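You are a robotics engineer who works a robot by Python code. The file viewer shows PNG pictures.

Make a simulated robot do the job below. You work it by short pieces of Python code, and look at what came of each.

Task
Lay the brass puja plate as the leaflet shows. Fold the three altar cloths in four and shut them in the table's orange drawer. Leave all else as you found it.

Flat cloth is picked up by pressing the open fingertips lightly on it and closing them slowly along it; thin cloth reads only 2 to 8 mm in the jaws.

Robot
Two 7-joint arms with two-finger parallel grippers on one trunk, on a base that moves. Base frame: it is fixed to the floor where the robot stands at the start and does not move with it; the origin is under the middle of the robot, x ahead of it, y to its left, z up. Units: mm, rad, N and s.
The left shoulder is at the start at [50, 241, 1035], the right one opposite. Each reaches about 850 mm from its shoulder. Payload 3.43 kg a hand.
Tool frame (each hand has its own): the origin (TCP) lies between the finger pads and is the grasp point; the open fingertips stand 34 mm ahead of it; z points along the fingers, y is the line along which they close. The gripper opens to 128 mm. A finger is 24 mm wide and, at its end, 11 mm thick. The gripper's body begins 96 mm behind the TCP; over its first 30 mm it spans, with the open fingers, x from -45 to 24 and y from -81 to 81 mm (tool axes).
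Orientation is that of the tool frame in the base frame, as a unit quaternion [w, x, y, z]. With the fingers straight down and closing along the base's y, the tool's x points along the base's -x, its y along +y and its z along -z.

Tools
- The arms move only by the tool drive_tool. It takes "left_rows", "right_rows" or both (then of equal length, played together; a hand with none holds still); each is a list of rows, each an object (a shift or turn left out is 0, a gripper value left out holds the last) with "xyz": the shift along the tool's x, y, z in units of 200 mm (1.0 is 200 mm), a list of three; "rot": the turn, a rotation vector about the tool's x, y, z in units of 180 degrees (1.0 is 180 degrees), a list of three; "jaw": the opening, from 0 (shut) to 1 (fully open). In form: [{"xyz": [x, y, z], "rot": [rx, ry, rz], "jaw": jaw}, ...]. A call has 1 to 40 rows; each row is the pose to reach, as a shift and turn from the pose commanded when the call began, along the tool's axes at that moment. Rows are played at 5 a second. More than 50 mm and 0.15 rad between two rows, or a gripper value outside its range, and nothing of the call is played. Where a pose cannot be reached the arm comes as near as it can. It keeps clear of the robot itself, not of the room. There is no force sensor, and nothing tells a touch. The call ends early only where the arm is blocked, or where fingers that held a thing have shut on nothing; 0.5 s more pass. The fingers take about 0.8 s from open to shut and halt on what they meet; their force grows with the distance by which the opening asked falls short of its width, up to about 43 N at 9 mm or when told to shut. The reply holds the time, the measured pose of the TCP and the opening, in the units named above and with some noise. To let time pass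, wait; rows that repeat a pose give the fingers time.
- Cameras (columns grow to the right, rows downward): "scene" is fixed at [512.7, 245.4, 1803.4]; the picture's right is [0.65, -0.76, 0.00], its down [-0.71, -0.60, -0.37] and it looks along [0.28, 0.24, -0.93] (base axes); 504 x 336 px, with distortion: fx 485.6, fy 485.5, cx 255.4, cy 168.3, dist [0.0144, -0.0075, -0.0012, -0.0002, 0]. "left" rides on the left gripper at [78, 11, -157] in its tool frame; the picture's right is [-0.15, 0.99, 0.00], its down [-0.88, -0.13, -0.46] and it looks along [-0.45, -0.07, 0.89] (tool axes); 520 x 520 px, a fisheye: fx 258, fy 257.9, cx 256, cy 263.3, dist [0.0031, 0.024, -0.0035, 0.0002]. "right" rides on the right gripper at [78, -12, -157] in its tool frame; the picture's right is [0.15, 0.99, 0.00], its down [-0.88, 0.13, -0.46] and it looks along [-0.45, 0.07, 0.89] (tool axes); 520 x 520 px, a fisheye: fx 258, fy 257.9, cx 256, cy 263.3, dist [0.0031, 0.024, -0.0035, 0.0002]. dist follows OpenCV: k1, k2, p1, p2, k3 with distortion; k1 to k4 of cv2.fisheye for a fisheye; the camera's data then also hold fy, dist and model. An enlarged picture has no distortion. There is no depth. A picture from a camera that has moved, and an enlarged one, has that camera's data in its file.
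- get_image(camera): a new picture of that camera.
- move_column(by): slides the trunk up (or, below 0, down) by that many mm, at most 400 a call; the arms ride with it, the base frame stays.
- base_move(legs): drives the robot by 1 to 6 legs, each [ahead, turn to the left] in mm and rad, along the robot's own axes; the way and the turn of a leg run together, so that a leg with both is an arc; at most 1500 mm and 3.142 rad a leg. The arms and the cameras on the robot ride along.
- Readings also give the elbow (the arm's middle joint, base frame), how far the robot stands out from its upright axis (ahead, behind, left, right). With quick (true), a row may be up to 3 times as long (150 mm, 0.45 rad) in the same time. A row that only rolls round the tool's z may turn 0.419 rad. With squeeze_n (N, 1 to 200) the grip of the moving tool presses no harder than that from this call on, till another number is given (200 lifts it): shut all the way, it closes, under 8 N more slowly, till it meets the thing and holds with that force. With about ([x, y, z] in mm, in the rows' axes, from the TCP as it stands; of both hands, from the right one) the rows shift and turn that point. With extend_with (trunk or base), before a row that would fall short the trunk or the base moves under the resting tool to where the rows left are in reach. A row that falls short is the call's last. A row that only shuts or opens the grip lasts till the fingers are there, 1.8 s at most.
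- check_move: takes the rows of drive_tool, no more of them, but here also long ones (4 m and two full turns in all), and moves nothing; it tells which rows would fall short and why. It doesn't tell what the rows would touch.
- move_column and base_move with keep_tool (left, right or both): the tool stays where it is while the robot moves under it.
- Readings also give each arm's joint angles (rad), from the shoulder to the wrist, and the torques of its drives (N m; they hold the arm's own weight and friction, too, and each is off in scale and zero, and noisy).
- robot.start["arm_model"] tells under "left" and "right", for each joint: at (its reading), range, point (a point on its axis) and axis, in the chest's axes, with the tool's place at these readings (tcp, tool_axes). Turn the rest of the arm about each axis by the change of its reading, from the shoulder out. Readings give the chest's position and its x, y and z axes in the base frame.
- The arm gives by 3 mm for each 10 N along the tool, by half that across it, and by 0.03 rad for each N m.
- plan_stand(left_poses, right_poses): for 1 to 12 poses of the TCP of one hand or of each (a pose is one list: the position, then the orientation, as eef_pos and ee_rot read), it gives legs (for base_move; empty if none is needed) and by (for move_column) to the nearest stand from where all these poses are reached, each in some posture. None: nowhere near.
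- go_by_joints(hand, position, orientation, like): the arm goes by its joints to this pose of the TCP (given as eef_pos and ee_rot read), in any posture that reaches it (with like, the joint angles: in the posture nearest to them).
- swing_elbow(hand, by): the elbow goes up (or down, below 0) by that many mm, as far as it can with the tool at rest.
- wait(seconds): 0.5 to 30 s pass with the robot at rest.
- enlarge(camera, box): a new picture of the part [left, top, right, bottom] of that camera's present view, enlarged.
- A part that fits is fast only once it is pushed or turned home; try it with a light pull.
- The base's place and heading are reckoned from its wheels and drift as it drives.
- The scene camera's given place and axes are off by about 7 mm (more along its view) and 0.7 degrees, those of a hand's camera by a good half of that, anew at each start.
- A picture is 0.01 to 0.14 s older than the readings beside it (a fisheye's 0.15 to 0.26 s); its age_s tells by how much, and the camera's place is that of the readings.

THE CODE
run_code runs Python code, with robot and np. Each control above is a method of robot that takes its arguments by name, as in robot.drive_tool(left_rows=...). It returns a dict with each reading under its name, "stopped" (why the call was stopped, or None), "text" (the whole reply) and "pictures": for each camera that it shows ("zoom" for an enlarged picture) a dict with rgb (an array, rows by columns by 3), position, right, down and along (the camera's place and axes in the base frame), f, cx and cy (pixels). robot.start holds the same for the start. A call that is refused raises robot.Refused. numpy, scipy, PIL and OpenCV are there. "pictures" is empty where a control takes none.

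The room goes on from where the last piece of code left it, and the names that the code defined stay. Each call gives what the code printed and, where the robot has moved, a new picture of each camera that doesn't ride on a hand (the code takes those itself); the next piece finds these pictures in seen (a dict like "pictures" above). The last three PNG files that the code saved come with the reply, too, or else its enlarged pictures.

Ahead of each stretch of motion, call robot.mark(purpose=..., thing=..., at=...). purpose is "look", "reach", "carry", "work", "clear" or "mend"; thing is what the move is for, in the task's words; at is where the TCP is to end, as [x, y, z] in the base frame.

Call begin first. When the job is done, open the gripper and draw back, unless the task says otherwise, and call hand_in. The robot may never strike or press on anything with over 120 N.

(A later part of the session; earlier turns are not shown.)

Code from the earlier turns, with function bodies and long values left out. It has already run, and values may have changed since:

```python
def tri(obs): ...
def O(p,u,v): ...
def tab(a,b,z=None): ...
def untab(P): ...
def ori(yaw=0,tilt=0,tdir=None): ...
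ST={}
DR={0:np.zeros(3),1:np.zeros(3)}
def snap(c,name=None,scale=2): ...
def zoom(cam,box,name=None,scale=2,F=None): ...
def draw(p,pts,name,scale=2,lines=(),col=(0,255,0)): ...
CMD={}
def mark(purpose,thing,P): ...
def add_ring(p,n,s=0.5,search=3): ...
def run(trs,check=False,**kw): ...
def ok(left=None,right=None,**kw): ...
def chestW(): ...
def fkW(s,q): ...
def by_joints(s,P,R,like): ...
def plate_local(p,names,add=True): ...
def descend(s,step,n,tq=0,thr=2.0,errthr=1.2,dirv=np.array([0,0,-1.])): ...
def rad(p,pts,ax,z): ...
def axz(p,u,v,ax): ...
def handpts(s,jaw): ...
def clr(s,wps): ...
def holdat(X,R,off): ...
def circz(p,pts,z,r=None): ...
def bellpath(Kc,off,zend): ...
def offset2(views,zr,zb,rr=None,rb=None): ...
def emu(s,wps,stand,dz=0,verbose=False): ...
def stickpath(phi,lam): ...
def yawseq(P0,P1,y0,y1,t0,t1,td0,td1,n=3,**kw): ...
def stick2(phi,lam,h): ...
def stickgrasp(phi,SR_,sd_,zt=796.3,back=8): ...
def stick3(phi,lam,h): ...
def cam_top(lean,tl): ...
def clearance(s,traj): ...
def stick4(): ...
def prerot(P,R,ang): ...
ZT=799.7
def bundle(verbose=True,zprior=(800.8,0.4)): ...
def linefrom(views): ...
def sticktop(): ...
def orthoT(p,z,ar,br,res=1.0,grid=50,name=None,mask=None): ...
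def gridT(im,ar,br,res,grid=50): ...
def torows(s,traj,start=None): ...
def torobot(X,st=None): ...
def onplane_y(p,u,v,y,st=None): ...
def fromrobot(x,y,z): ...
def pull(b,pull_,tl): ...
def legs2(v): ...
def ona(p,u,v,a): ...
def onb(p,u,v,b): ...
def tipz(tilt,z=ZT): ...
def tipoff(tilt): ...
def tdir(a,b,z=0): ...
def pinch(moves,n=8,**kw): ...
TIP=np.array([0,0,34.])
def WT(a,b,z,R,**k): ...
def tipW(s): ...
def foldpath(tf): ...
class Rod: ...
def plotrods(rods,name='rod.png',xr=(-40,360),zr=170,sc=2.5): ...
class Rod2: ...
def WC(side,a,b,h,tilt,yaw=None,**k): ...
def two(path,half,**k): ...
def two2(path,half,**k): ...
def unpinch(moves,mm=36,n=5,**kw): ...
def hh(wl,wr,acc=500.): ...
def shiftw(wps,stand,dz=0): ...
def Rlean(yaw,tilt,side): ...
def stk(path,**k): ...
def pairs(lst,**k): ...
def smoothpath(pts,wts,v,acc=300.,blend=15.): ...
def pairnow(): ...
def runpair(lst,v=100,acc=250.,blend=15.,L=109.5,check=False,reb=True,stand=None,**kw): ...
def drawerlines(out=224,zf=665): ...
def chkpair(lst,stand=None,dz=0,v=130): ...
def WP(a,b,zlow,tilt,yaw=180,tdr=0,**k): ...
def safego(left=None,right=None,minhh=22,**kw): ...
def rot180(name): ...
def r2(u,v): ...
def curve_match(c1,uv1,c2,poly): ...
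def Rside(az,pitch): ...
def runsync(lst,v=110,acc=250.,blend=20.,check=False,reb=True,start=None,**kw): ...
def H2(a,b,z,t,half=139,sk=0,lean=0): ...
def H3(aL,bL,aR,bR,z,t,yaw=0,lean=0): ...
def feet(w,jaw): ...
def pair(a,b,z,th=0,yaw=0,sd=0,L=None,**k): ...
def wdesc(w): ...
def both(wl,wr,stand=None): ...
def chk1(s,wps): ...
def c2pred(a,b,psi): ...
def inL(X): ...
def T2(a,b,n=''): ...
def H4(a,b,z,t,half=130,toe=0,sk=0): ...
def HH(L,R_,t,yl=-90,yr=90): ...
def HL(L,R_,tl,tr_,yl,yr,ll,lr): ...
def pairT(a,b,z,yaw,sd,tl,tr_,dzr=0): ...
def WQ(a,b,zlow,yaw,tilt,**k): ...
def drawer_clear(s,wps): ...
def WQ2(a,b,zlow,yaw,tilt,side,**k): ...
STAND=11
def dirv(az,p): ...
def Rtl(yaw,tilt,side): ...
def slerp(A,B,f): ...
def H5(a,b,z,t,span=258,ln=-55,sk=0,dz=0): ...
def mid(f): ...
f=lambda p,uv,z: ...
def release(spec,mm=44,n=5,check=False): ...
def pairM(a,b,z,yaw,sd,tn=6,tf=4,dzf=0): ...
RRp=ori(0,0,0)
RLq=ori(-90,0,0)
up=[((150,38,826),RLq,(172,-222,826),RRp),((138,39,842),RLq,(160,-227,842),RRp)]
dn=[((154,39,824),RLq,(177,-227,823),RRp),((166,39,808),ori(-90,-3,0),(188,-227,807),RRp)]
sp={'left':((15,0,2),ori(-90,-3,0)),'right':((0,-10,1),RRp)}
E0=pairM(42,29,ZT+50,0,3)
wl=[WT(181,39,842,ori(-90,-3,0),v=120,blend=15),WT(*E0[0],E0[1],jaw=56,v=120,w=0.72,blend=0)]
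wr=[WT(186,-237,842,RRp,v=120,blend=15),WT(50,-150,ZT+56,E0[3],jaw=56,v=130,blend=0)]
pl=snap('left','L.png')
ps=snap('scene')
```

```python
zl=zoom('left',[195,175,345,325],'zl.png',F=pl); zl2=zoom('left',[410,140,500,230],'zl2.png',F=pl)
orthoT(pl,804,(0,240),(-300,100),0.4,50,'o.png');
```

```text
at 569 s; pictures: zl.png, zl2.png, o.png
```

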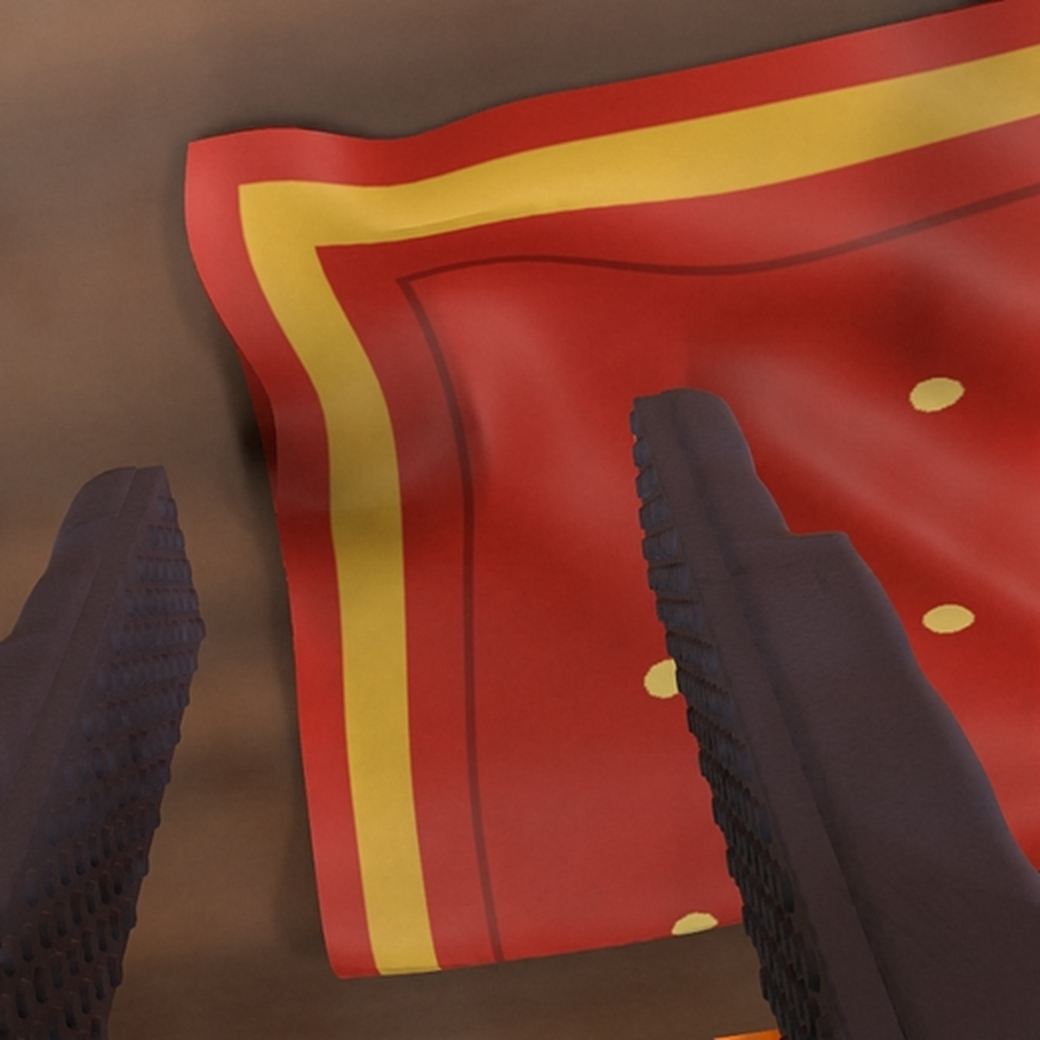

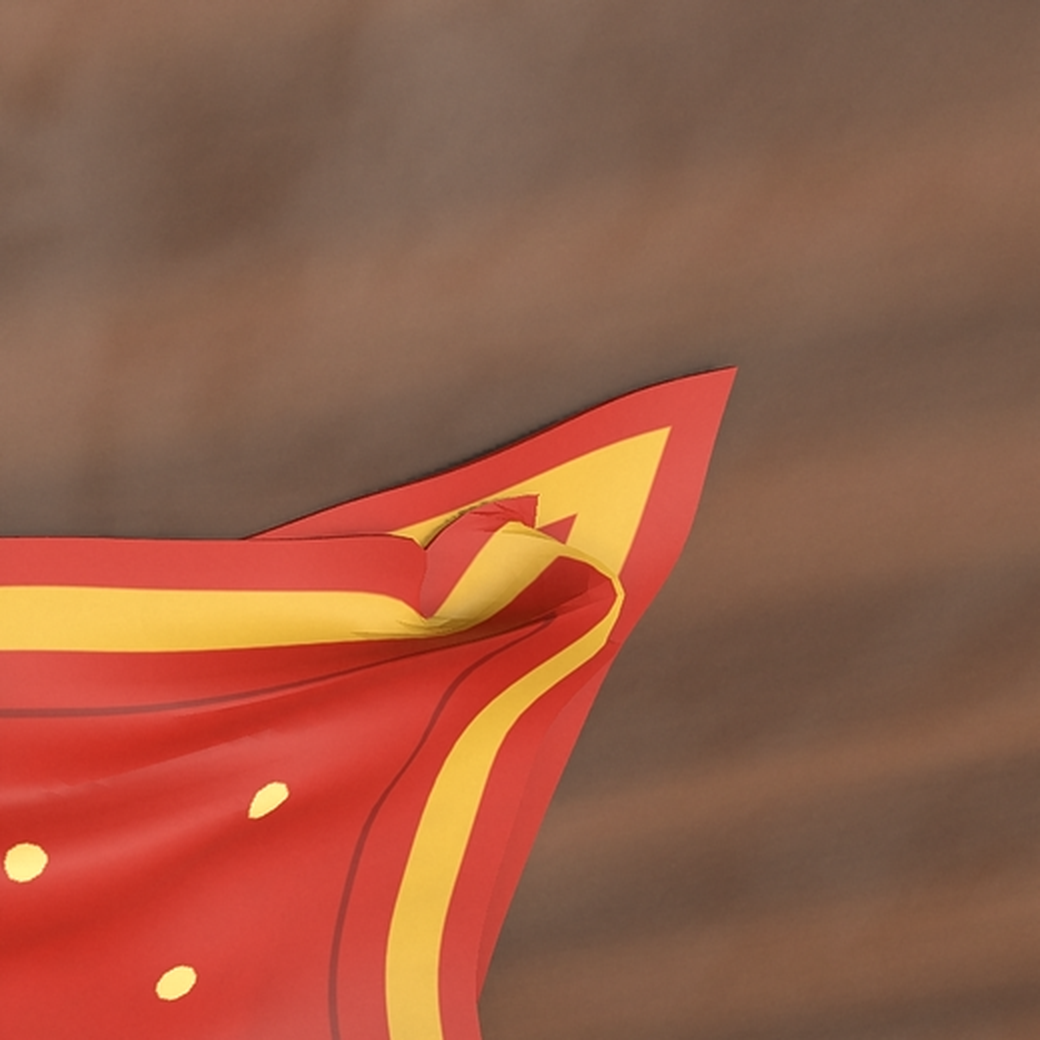

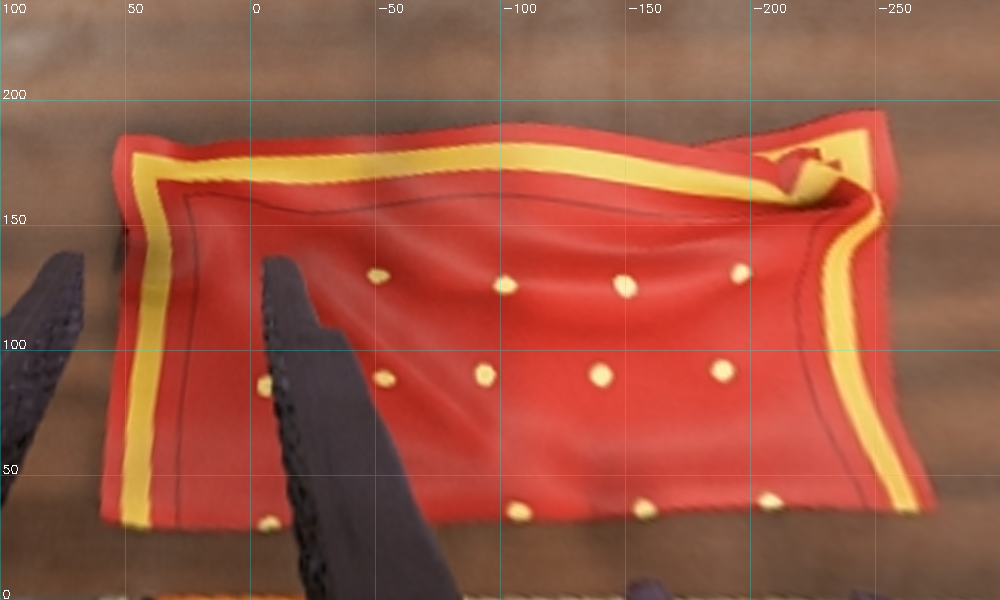

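```python
E1=pairM(43,32,ZT+34,-2,3)
wl=[WT(*E1[0],E1[1],jaw=56,v=60,blend=0)]
wr=[WT(40,-60,ZT+48,E1[3],jaw=56,v=150,blend=30),WT(*E1[2],E1[3],jaw=56,v=110,blend=0)]
print(hh(wl,wr))
mark('reach','red altar cloth',wr[-1]['P']-np.array([0,0,32]))
safego(left=wl,right=wr,minhh=18)
pl=snap('left'); pr=snap('right'); zl=zoom('left',[170,160,350,340],F=pl); zr=zoom('right',[170,160,350,340],F=pr)
E2=pairM(43,32,ZT+2,-2,3)
_=draw(zl,[],'zl.png',lines=feet(WT(*E2[0],E2[1]),56)); _=draw(zr,[],'zr.png',lines=feet(WT(*E2[2],E2[3]),56))
```

```text
[31, 34, 38, 39, 40, 39, 39, 39]
8 rows; every row is in reach
t 570.7 8 rows
left tab [151.1  30.1 867.7] err [-0.2 -0.1 -0.3] rot err 0.0046 open 56.4 q [1.6, 0.09, -2.04, 1.14, -1.23, 1.16, 0.91] elb [   8.  260. 1218.]
right tab [ 38.9  34.5 868.4] err [ 0.7 -0.6 -0.9] rot err 0.0037 open 54.7 q [1.24, 0.13, -1.58, 1.66, -2.01, 1.6, -1.58] elb [  -9. -254. 1115.]
at 571 s; pictures: scene, zl.png, zr.png
```

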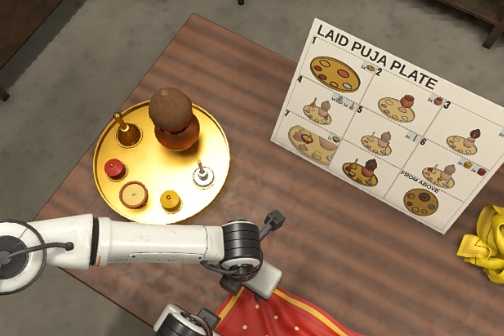

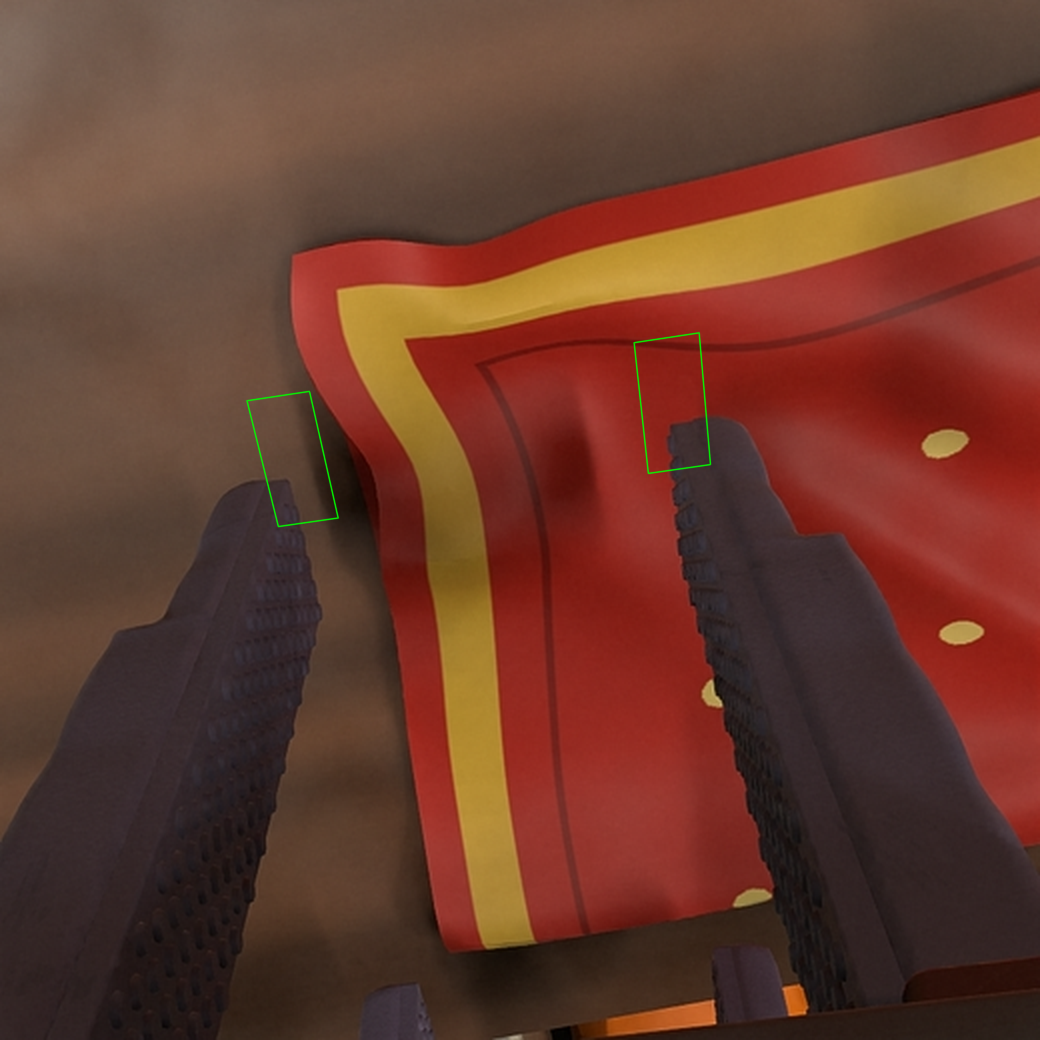

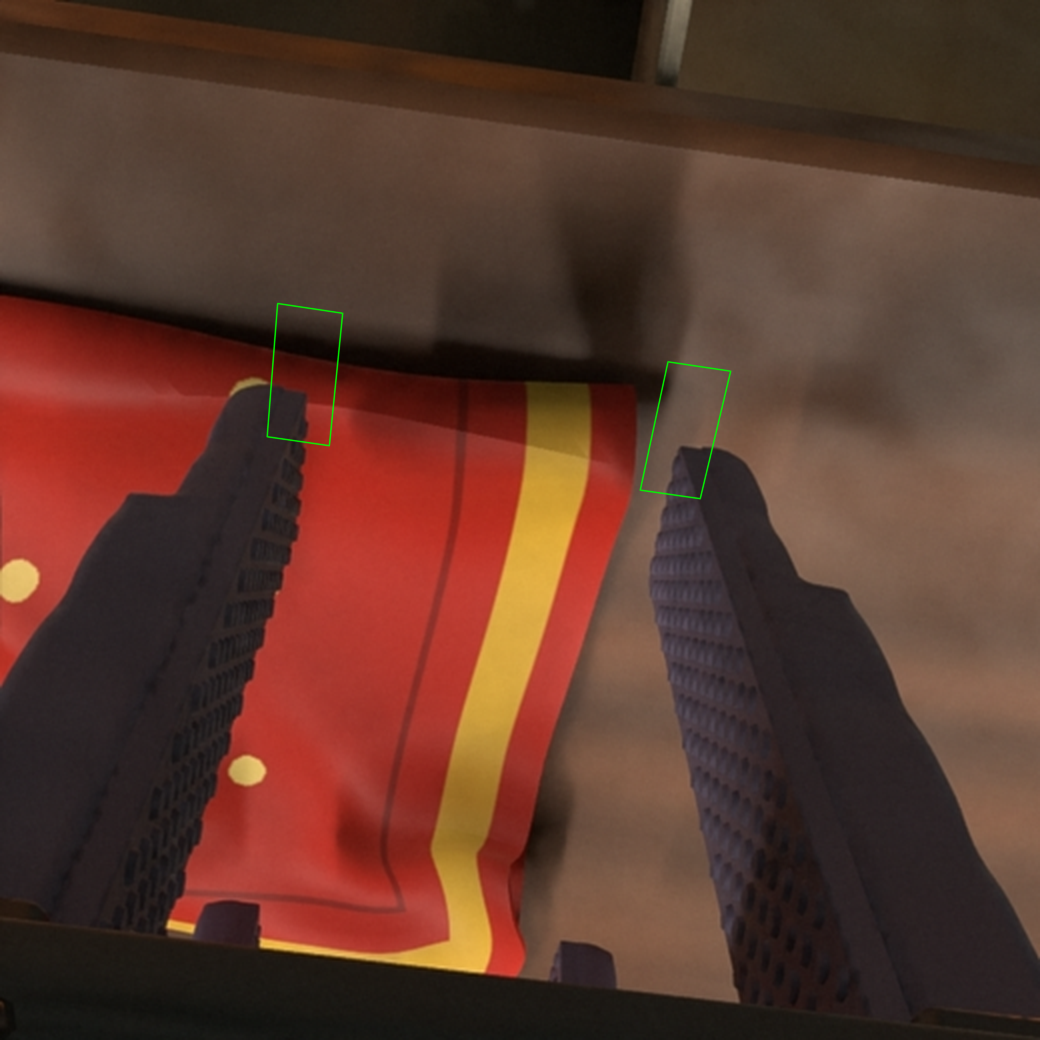

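```python
X,e=tri([O(zl,487,947),O(zr,591,384)]); print('stripe at silhouettes',untab(X).round(1),e)
X,e=tri([O(zl,751,897),O(zr,250,386)]); print('dot',untab(X).round(1),e)
print([f(zr,uv,806).tolist() for uv in [(635,386),(460,380),(280,352)]], [f(zr,uv,803).tolist() for uv in [(633,490),(585,630),(545,760)]])
print([f(zl,uv,803).tolist() for uv in [(293,255),(298,350),(350,440),(378,520),(400,650)]])
E2=pairM(51,32.5,ZT+2,-0.5,3)
_=draw(zl,[],'zl.png',lines=feet(WT(*E2[0],E2[1]),56)); _=draw(zr,[],'zr.png',lines=feet(WT(*E2[2],E2[3]),56))
```

```text
stripe at silhouettes [ 41.   44.4 811.4] [2.6, 2.6]
dot [ 46.1 -10.7 817.1] [2.3, 2.3]
[[34.3, 54.9, 806.0], [37.5, 25.6, 806.0], [36.9, -5.2, 806.0]] [[55.4, 58.2, 803.0], [86.5, 54.3, 803.0], [119.3, 51.0, 803.0]]
[[185.8, 51.8, 803.0], [170.2, 55.1, 803.0], [152.6, 50.6, 803.0], [136.4, 49.5, 803.0], [108.6, 51.8, 803.0]]
at 571 s; pictures: zl.png, zr.png
```

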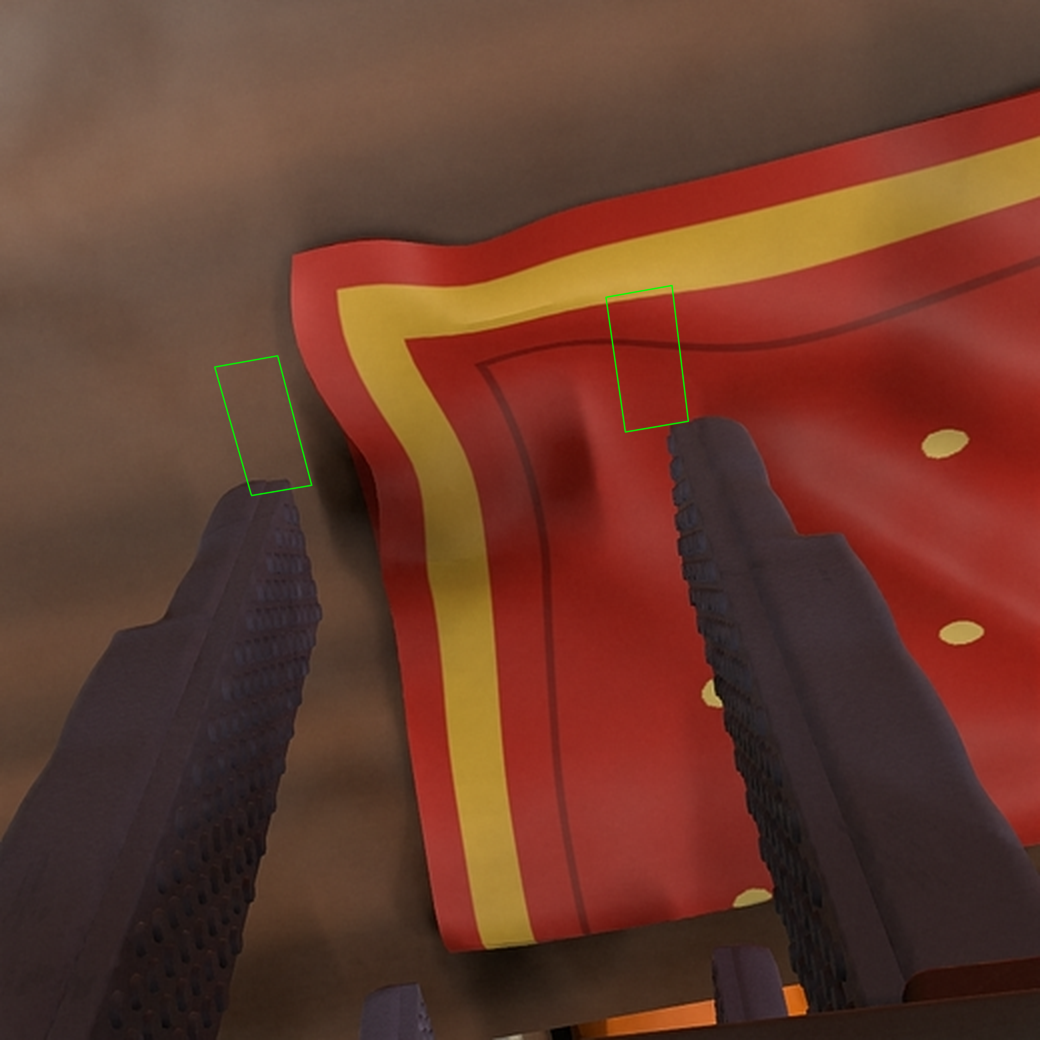

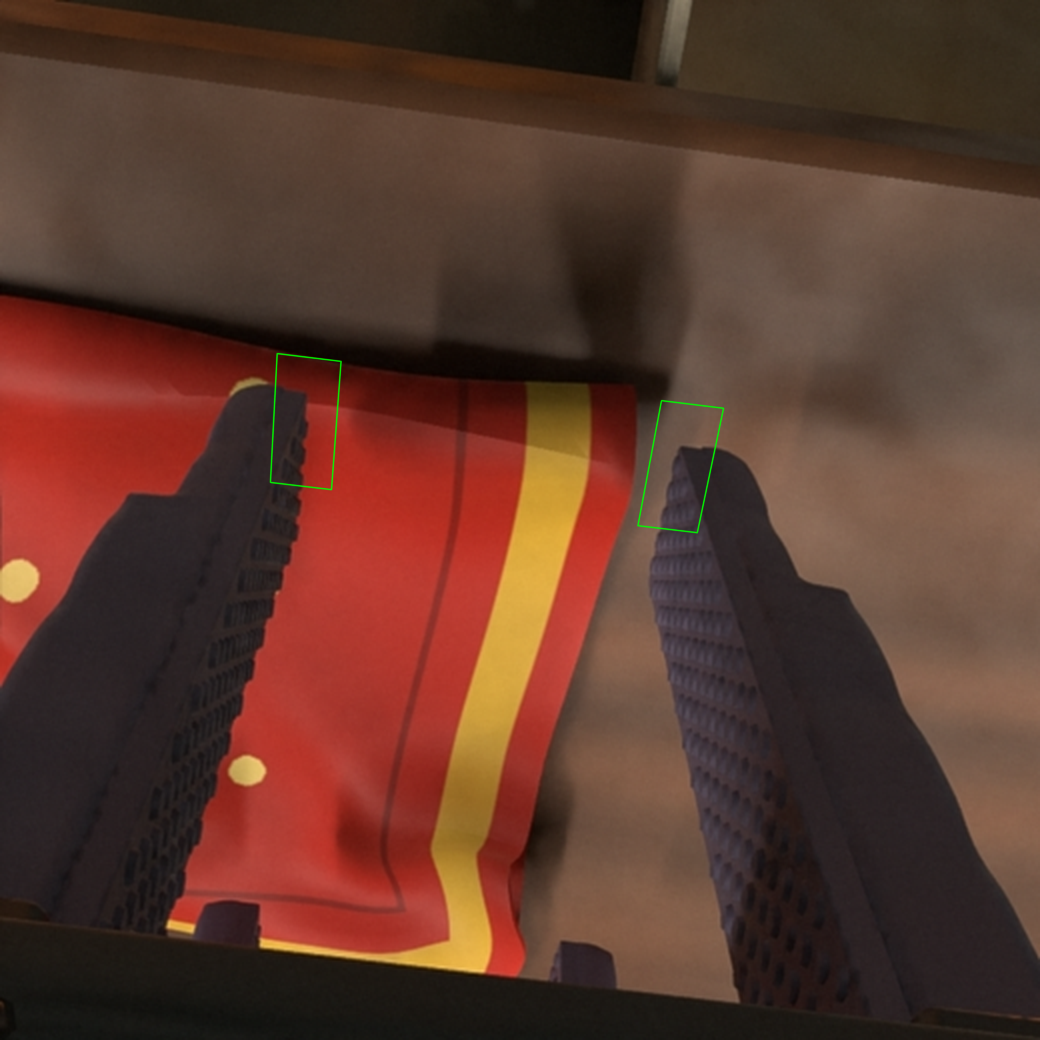

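```python
Ea,Eb,Ey=52,33.5,-1
mark('reach','red altar cloth',WT(*pairM(Ea,Eb,ZT+1.8,Ey,2)[2],E2[3])['P'])
r=runsync([pairM(Ea,Eb,ZT+24,Ey,2),pairM(Ea,Eb,ZT+1.6,Ey,2)],v=45,blend=6)
pl=snap('left'); pr=snap('right'); zl=zoom('left',[170,160,350,340],'zl.png',F=pl); zr=zoom('right',[170,160,350,340],'zr.png',F=pr)
```

```text
span 106..106 hands 39 {'left': {'table': -0.8}, 'right': {'table': -1.0}}
6 rows; every row is in reach
t 572.4 6 rows
left tab [160.   33.3 837. ] err [-0.1 -0.6 -2. ] rot err 0.0059 open 56.4 q [1.53, 0.05, -2.06, 1.03, -1.25, 1.14, 0.89] elb [   8.  246. 1196.]
right tab [ 48.2  34.9 836.2] err [ 0.3 -0.1 -1.1] rot err 0.0055 open 54.7 q [1.19, 0.14, -1.61, 1.59, -2.05, 1.51, -1.64] elb [ -14. -257. 1102.]
at 572 s; pictures: scene, zl.png, zr.png
```

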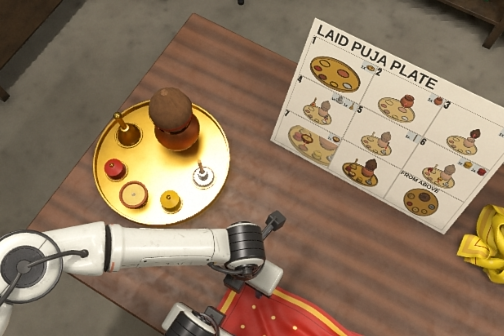

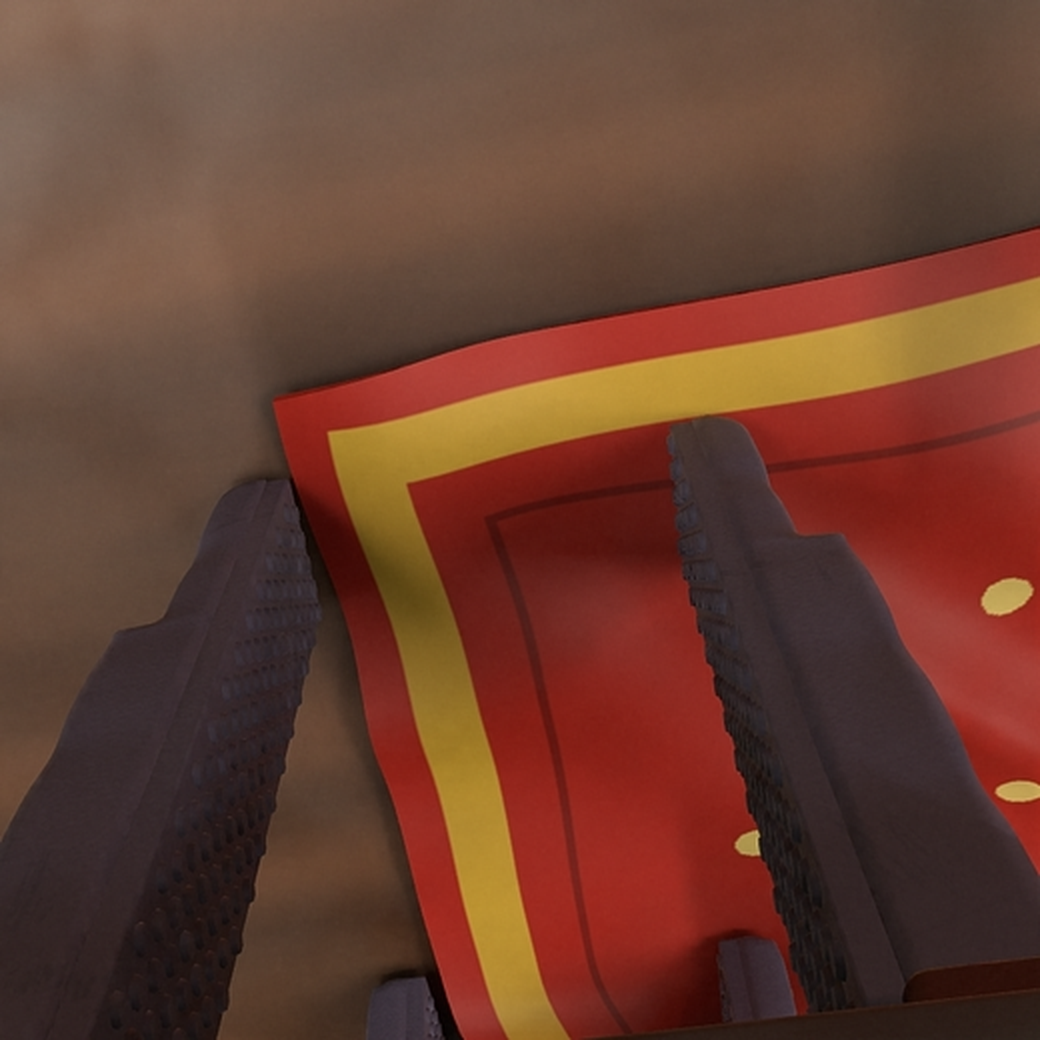

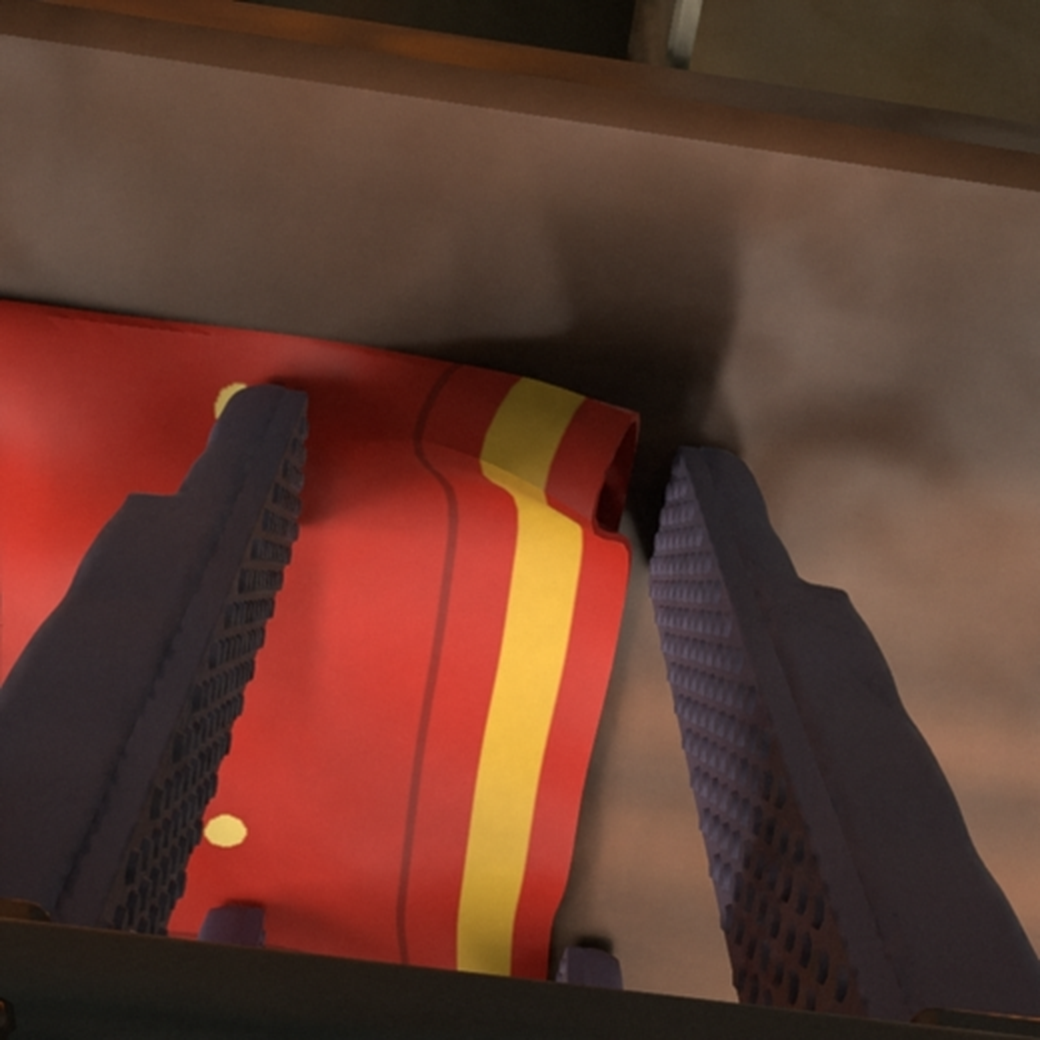

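```python
d=tdir(np.sin(np.radians(Ey))*26,-26*np.cos(np.radians(Ey)))
pinch({'left':d,'right':d},n=10)
pl=snap('left'); pr=snap('right'); zl=zoom('left',[170,160,350,340],'zl.png',F=pl); zr=zoom('right',[170,160,350,340],'zr.png',F=pr)
```

```text
t 575.4 11 rows
left tab [160.    7.5 837. ] err [-0.4 -0.8 -2. ] rot err 0.0051 open 7.7 q [1.51, -0.03, -2.05, 0.95, -1.25, 1.17, 0.89] elb [   6.  222. 1190.]
right tab [ 48.4   9.2 836.8] err [-0.3 -0.5 -1.7] rot err 0.0137 open 6.5 q [1.2, 0.23, -1.62, 1.68, -2.06, 1.5, -1.64] elb [ -17. -284. 1104.]
at 575 s; pictures: scene, zl.png, zr.png
```

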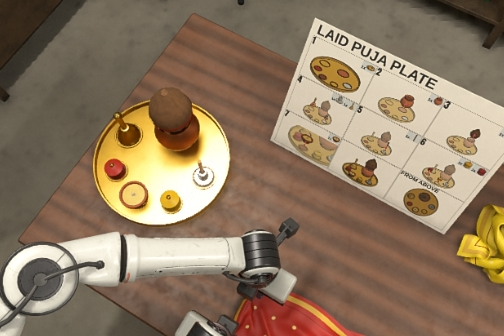

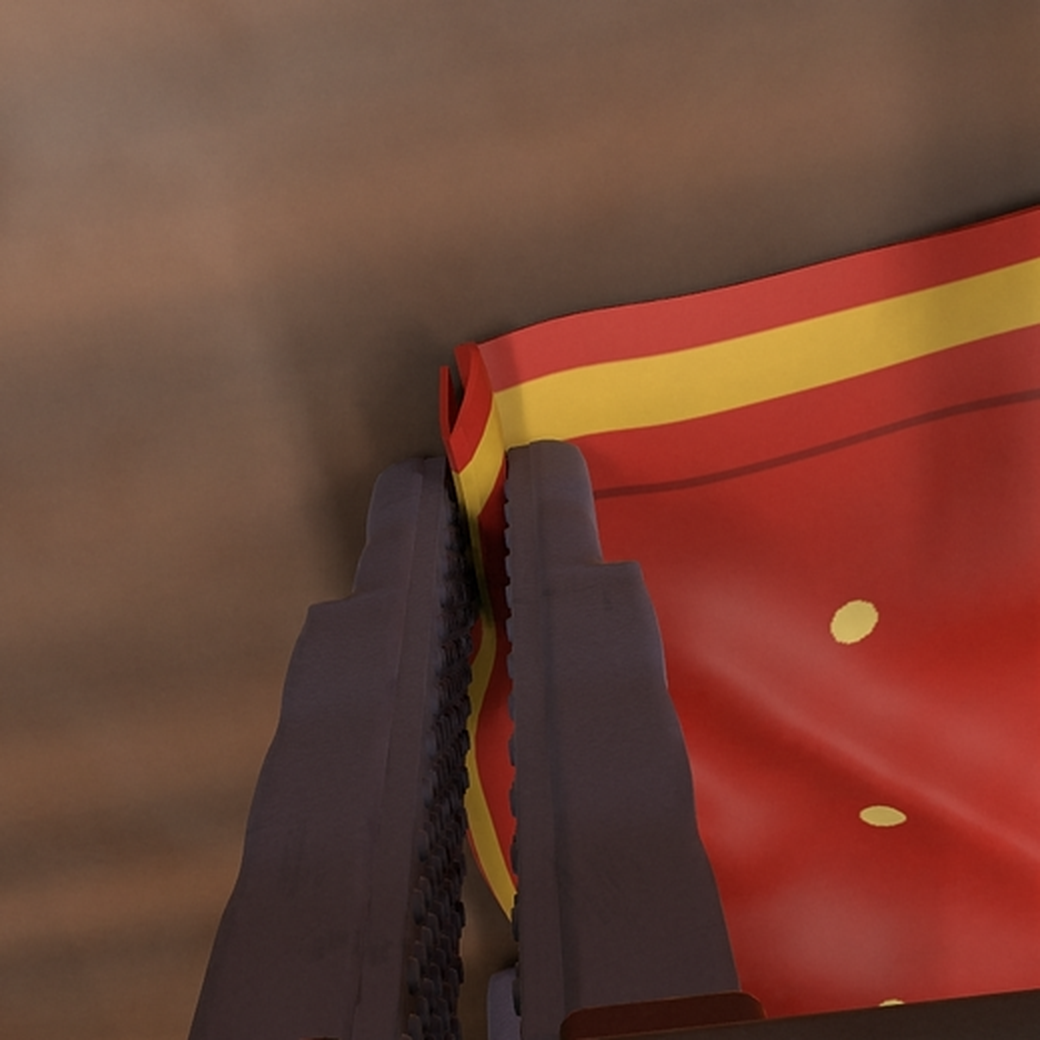

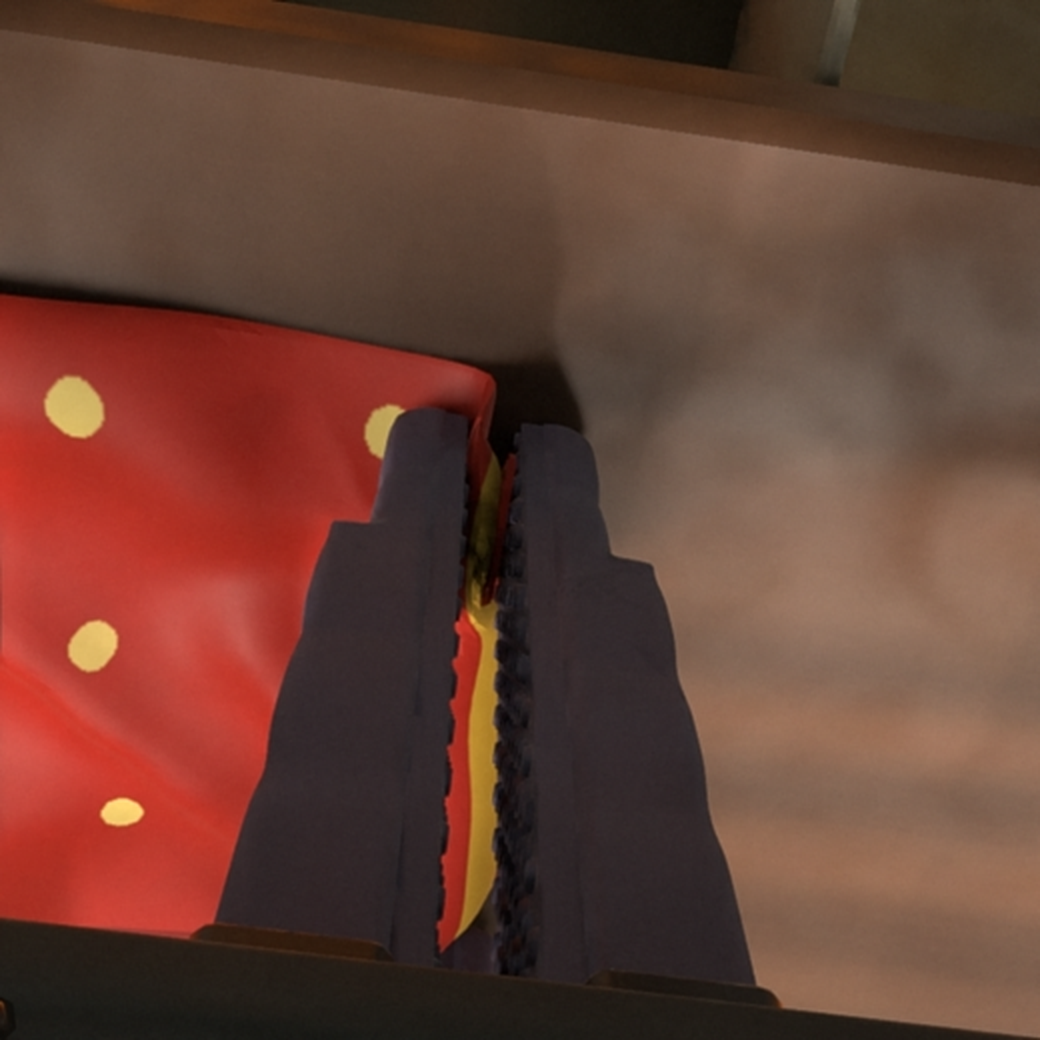

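```python
trs={}
for s in('left','right'):
    P,R=CMD[s]; up=np.array([0,0,1.6]); o=-d/26*3
    trs[s]=[(P+up*0.5,R,13/128),(P+up+o,R,14/128),(P+up+o,R,14/128),(P+up+o*0.3,R,7/128),(P+up-o*0.5,R,0.),(P+up-o*0.5,R,0.)]
run(trs)
pl=snap('left'); pr=snap('right'); zl=zoom('left',[200,190,320,310],'zl.png',F=pl); zr=zoom('right',[200,190,320,310],'zr.png',F=pr)
```

```text
t 581.9 6 rows
left tab [159.4   5.7 837.1] err [ 0.1 -0.4 -0.5] rot err 0.0025 open 5.5 q [1.51, -0.03, -2.05, 0.95, -1.25, 1.17, 0.89] elb [   6.  222. 1190.]
right tab [ 48.1   7.2 836.8] err [-0.2  0.1 -0.1] rot err 0.0061 open 4.8 q [1.2, 0.23, -1.62, 1.68, -2.05, 1.5, -1.64] elb [ -17. -285. 1105.]
at 582 s; pictures: scene, zl.png, zr.png
```

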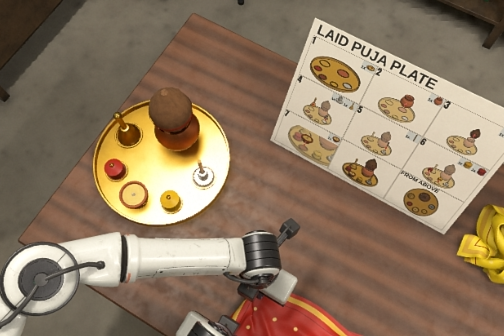

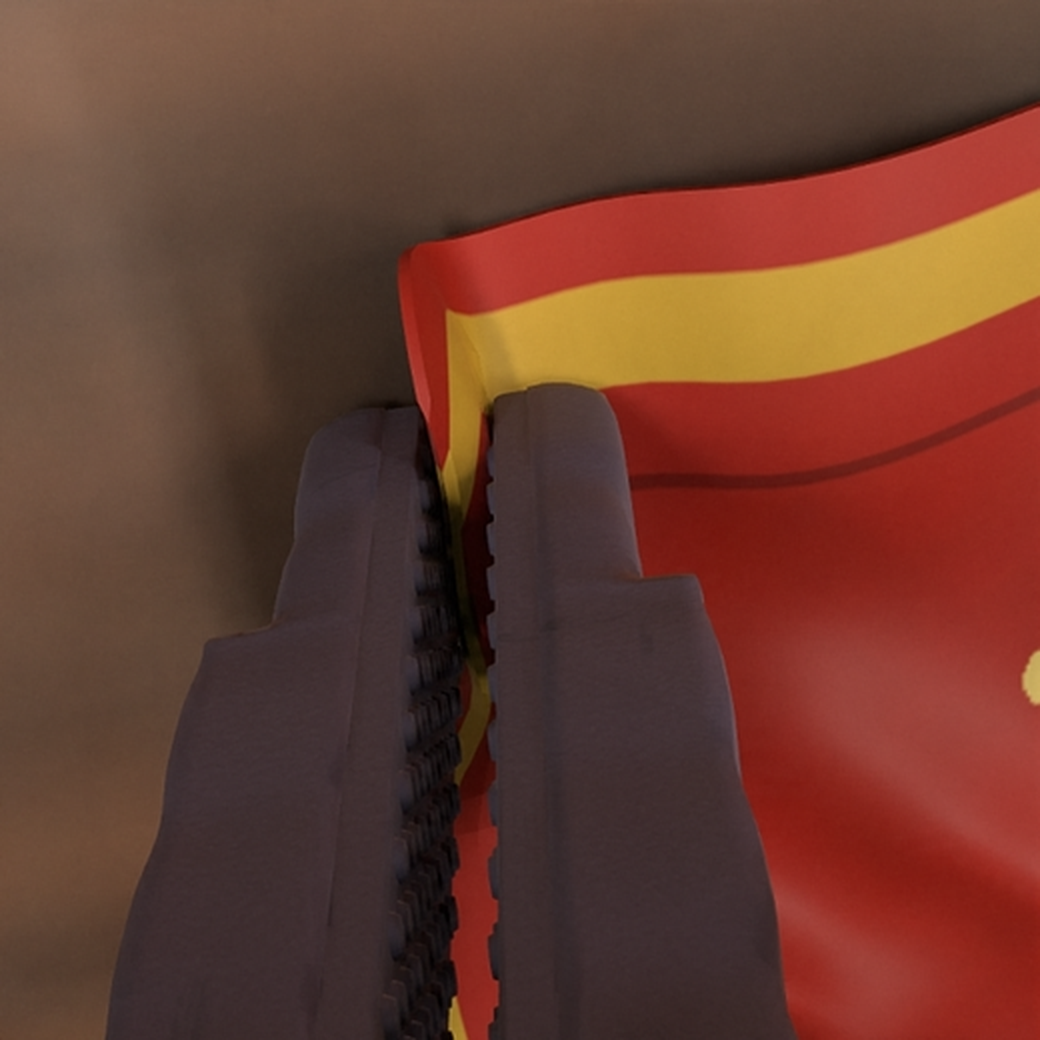

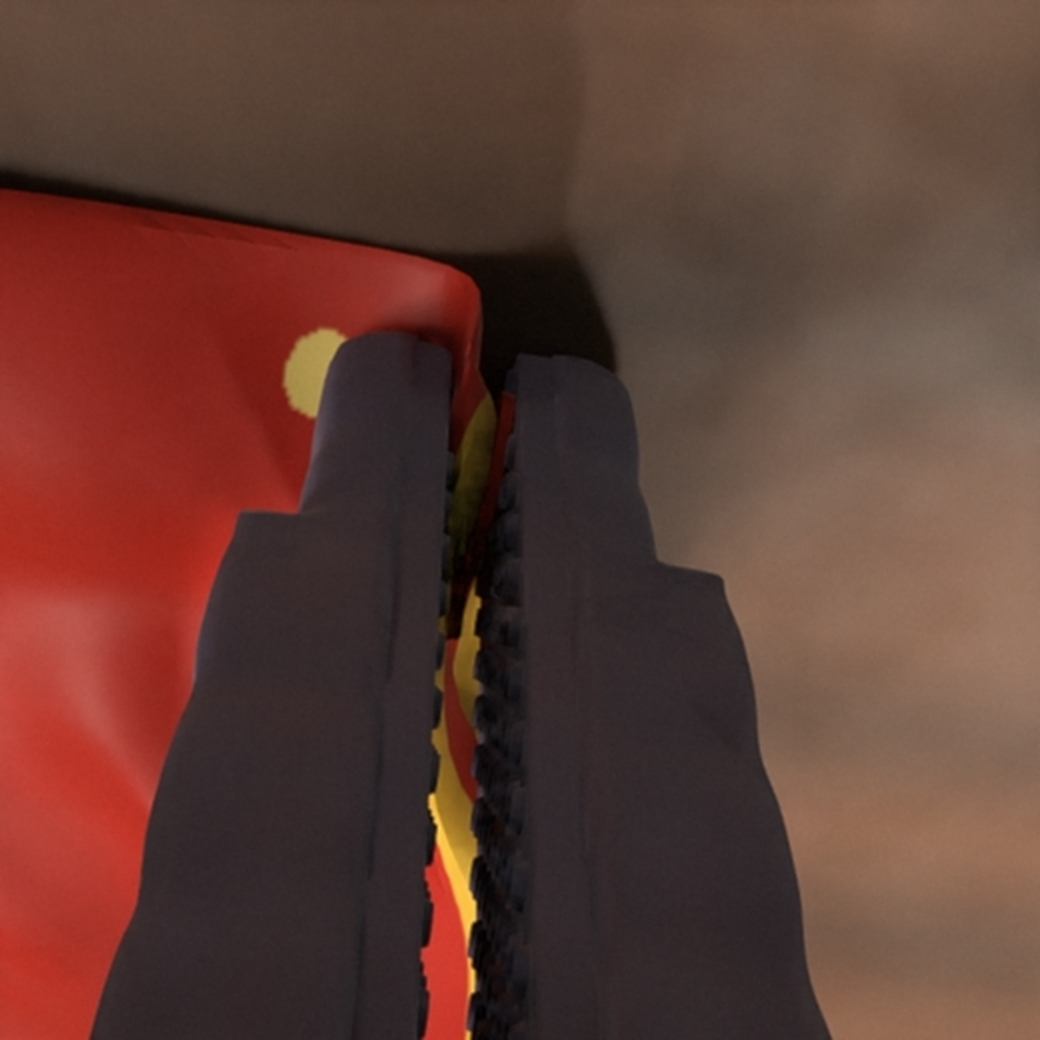

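```python
Eb2=tipW('right')[1]; print(tipW('right'),tipW('left'))
up=[pairM(Ea,Eb2-4,ZT+25,Ey,2),pairM(Ea-2,Eb2-22,ZT+70,Ey,0)]
mark('carry','red altar cloth',WT(*pairM(20,-100,ZT+290,0,0)[2],E2[3])['P'])
runsync(up,v=60,blend=8)
pl=snap('left','L.png'); pr=snap('right'); zl=zoom('left',[170,160,350,340],'zl.png',F=pl); zr=zoom('right',[170,160,350,340],'zr.png',F=pr)
print([ (k,v) for k,v in ST.items() if 'stand' in k]); print(DR[STAND])
```

```text
[ 51.72851611   6.10565865 803.00646707] [157.04021812   4.60206343 803.19856462]
span 105..106 hands 38 {'left': {'table': 6.3}, 'right': {'table': 5.8}}
8 rows; every row is in reach
t 584.0 8 rows
left tab [158.5 -17.7 902.7] err [-0.6 -0.2  0.7] rot err 0.0055 open 4.8 q [1.64, -0.09, -2.02, 0.96, -1.17, 1.28, 0.93] elb [   5.  204. 1228.]
right tab [ 47.  -15.9 902.9] err [-0.6  0.   0.6] rot err 0.0046 open 4.6 q [1.28, 0.33, -1.5, 1.83, -1.95, 1.61, -1.63] elb [ -14. -315. 1131.]
[('stands out', [630.0, 280.0, 300.0, 380.0])]
[-8.26890861e+00  2.16035591e+00  5.80343336e-03]
at 584 s; pictures: scene, L.png, zl.png, zr.png
```

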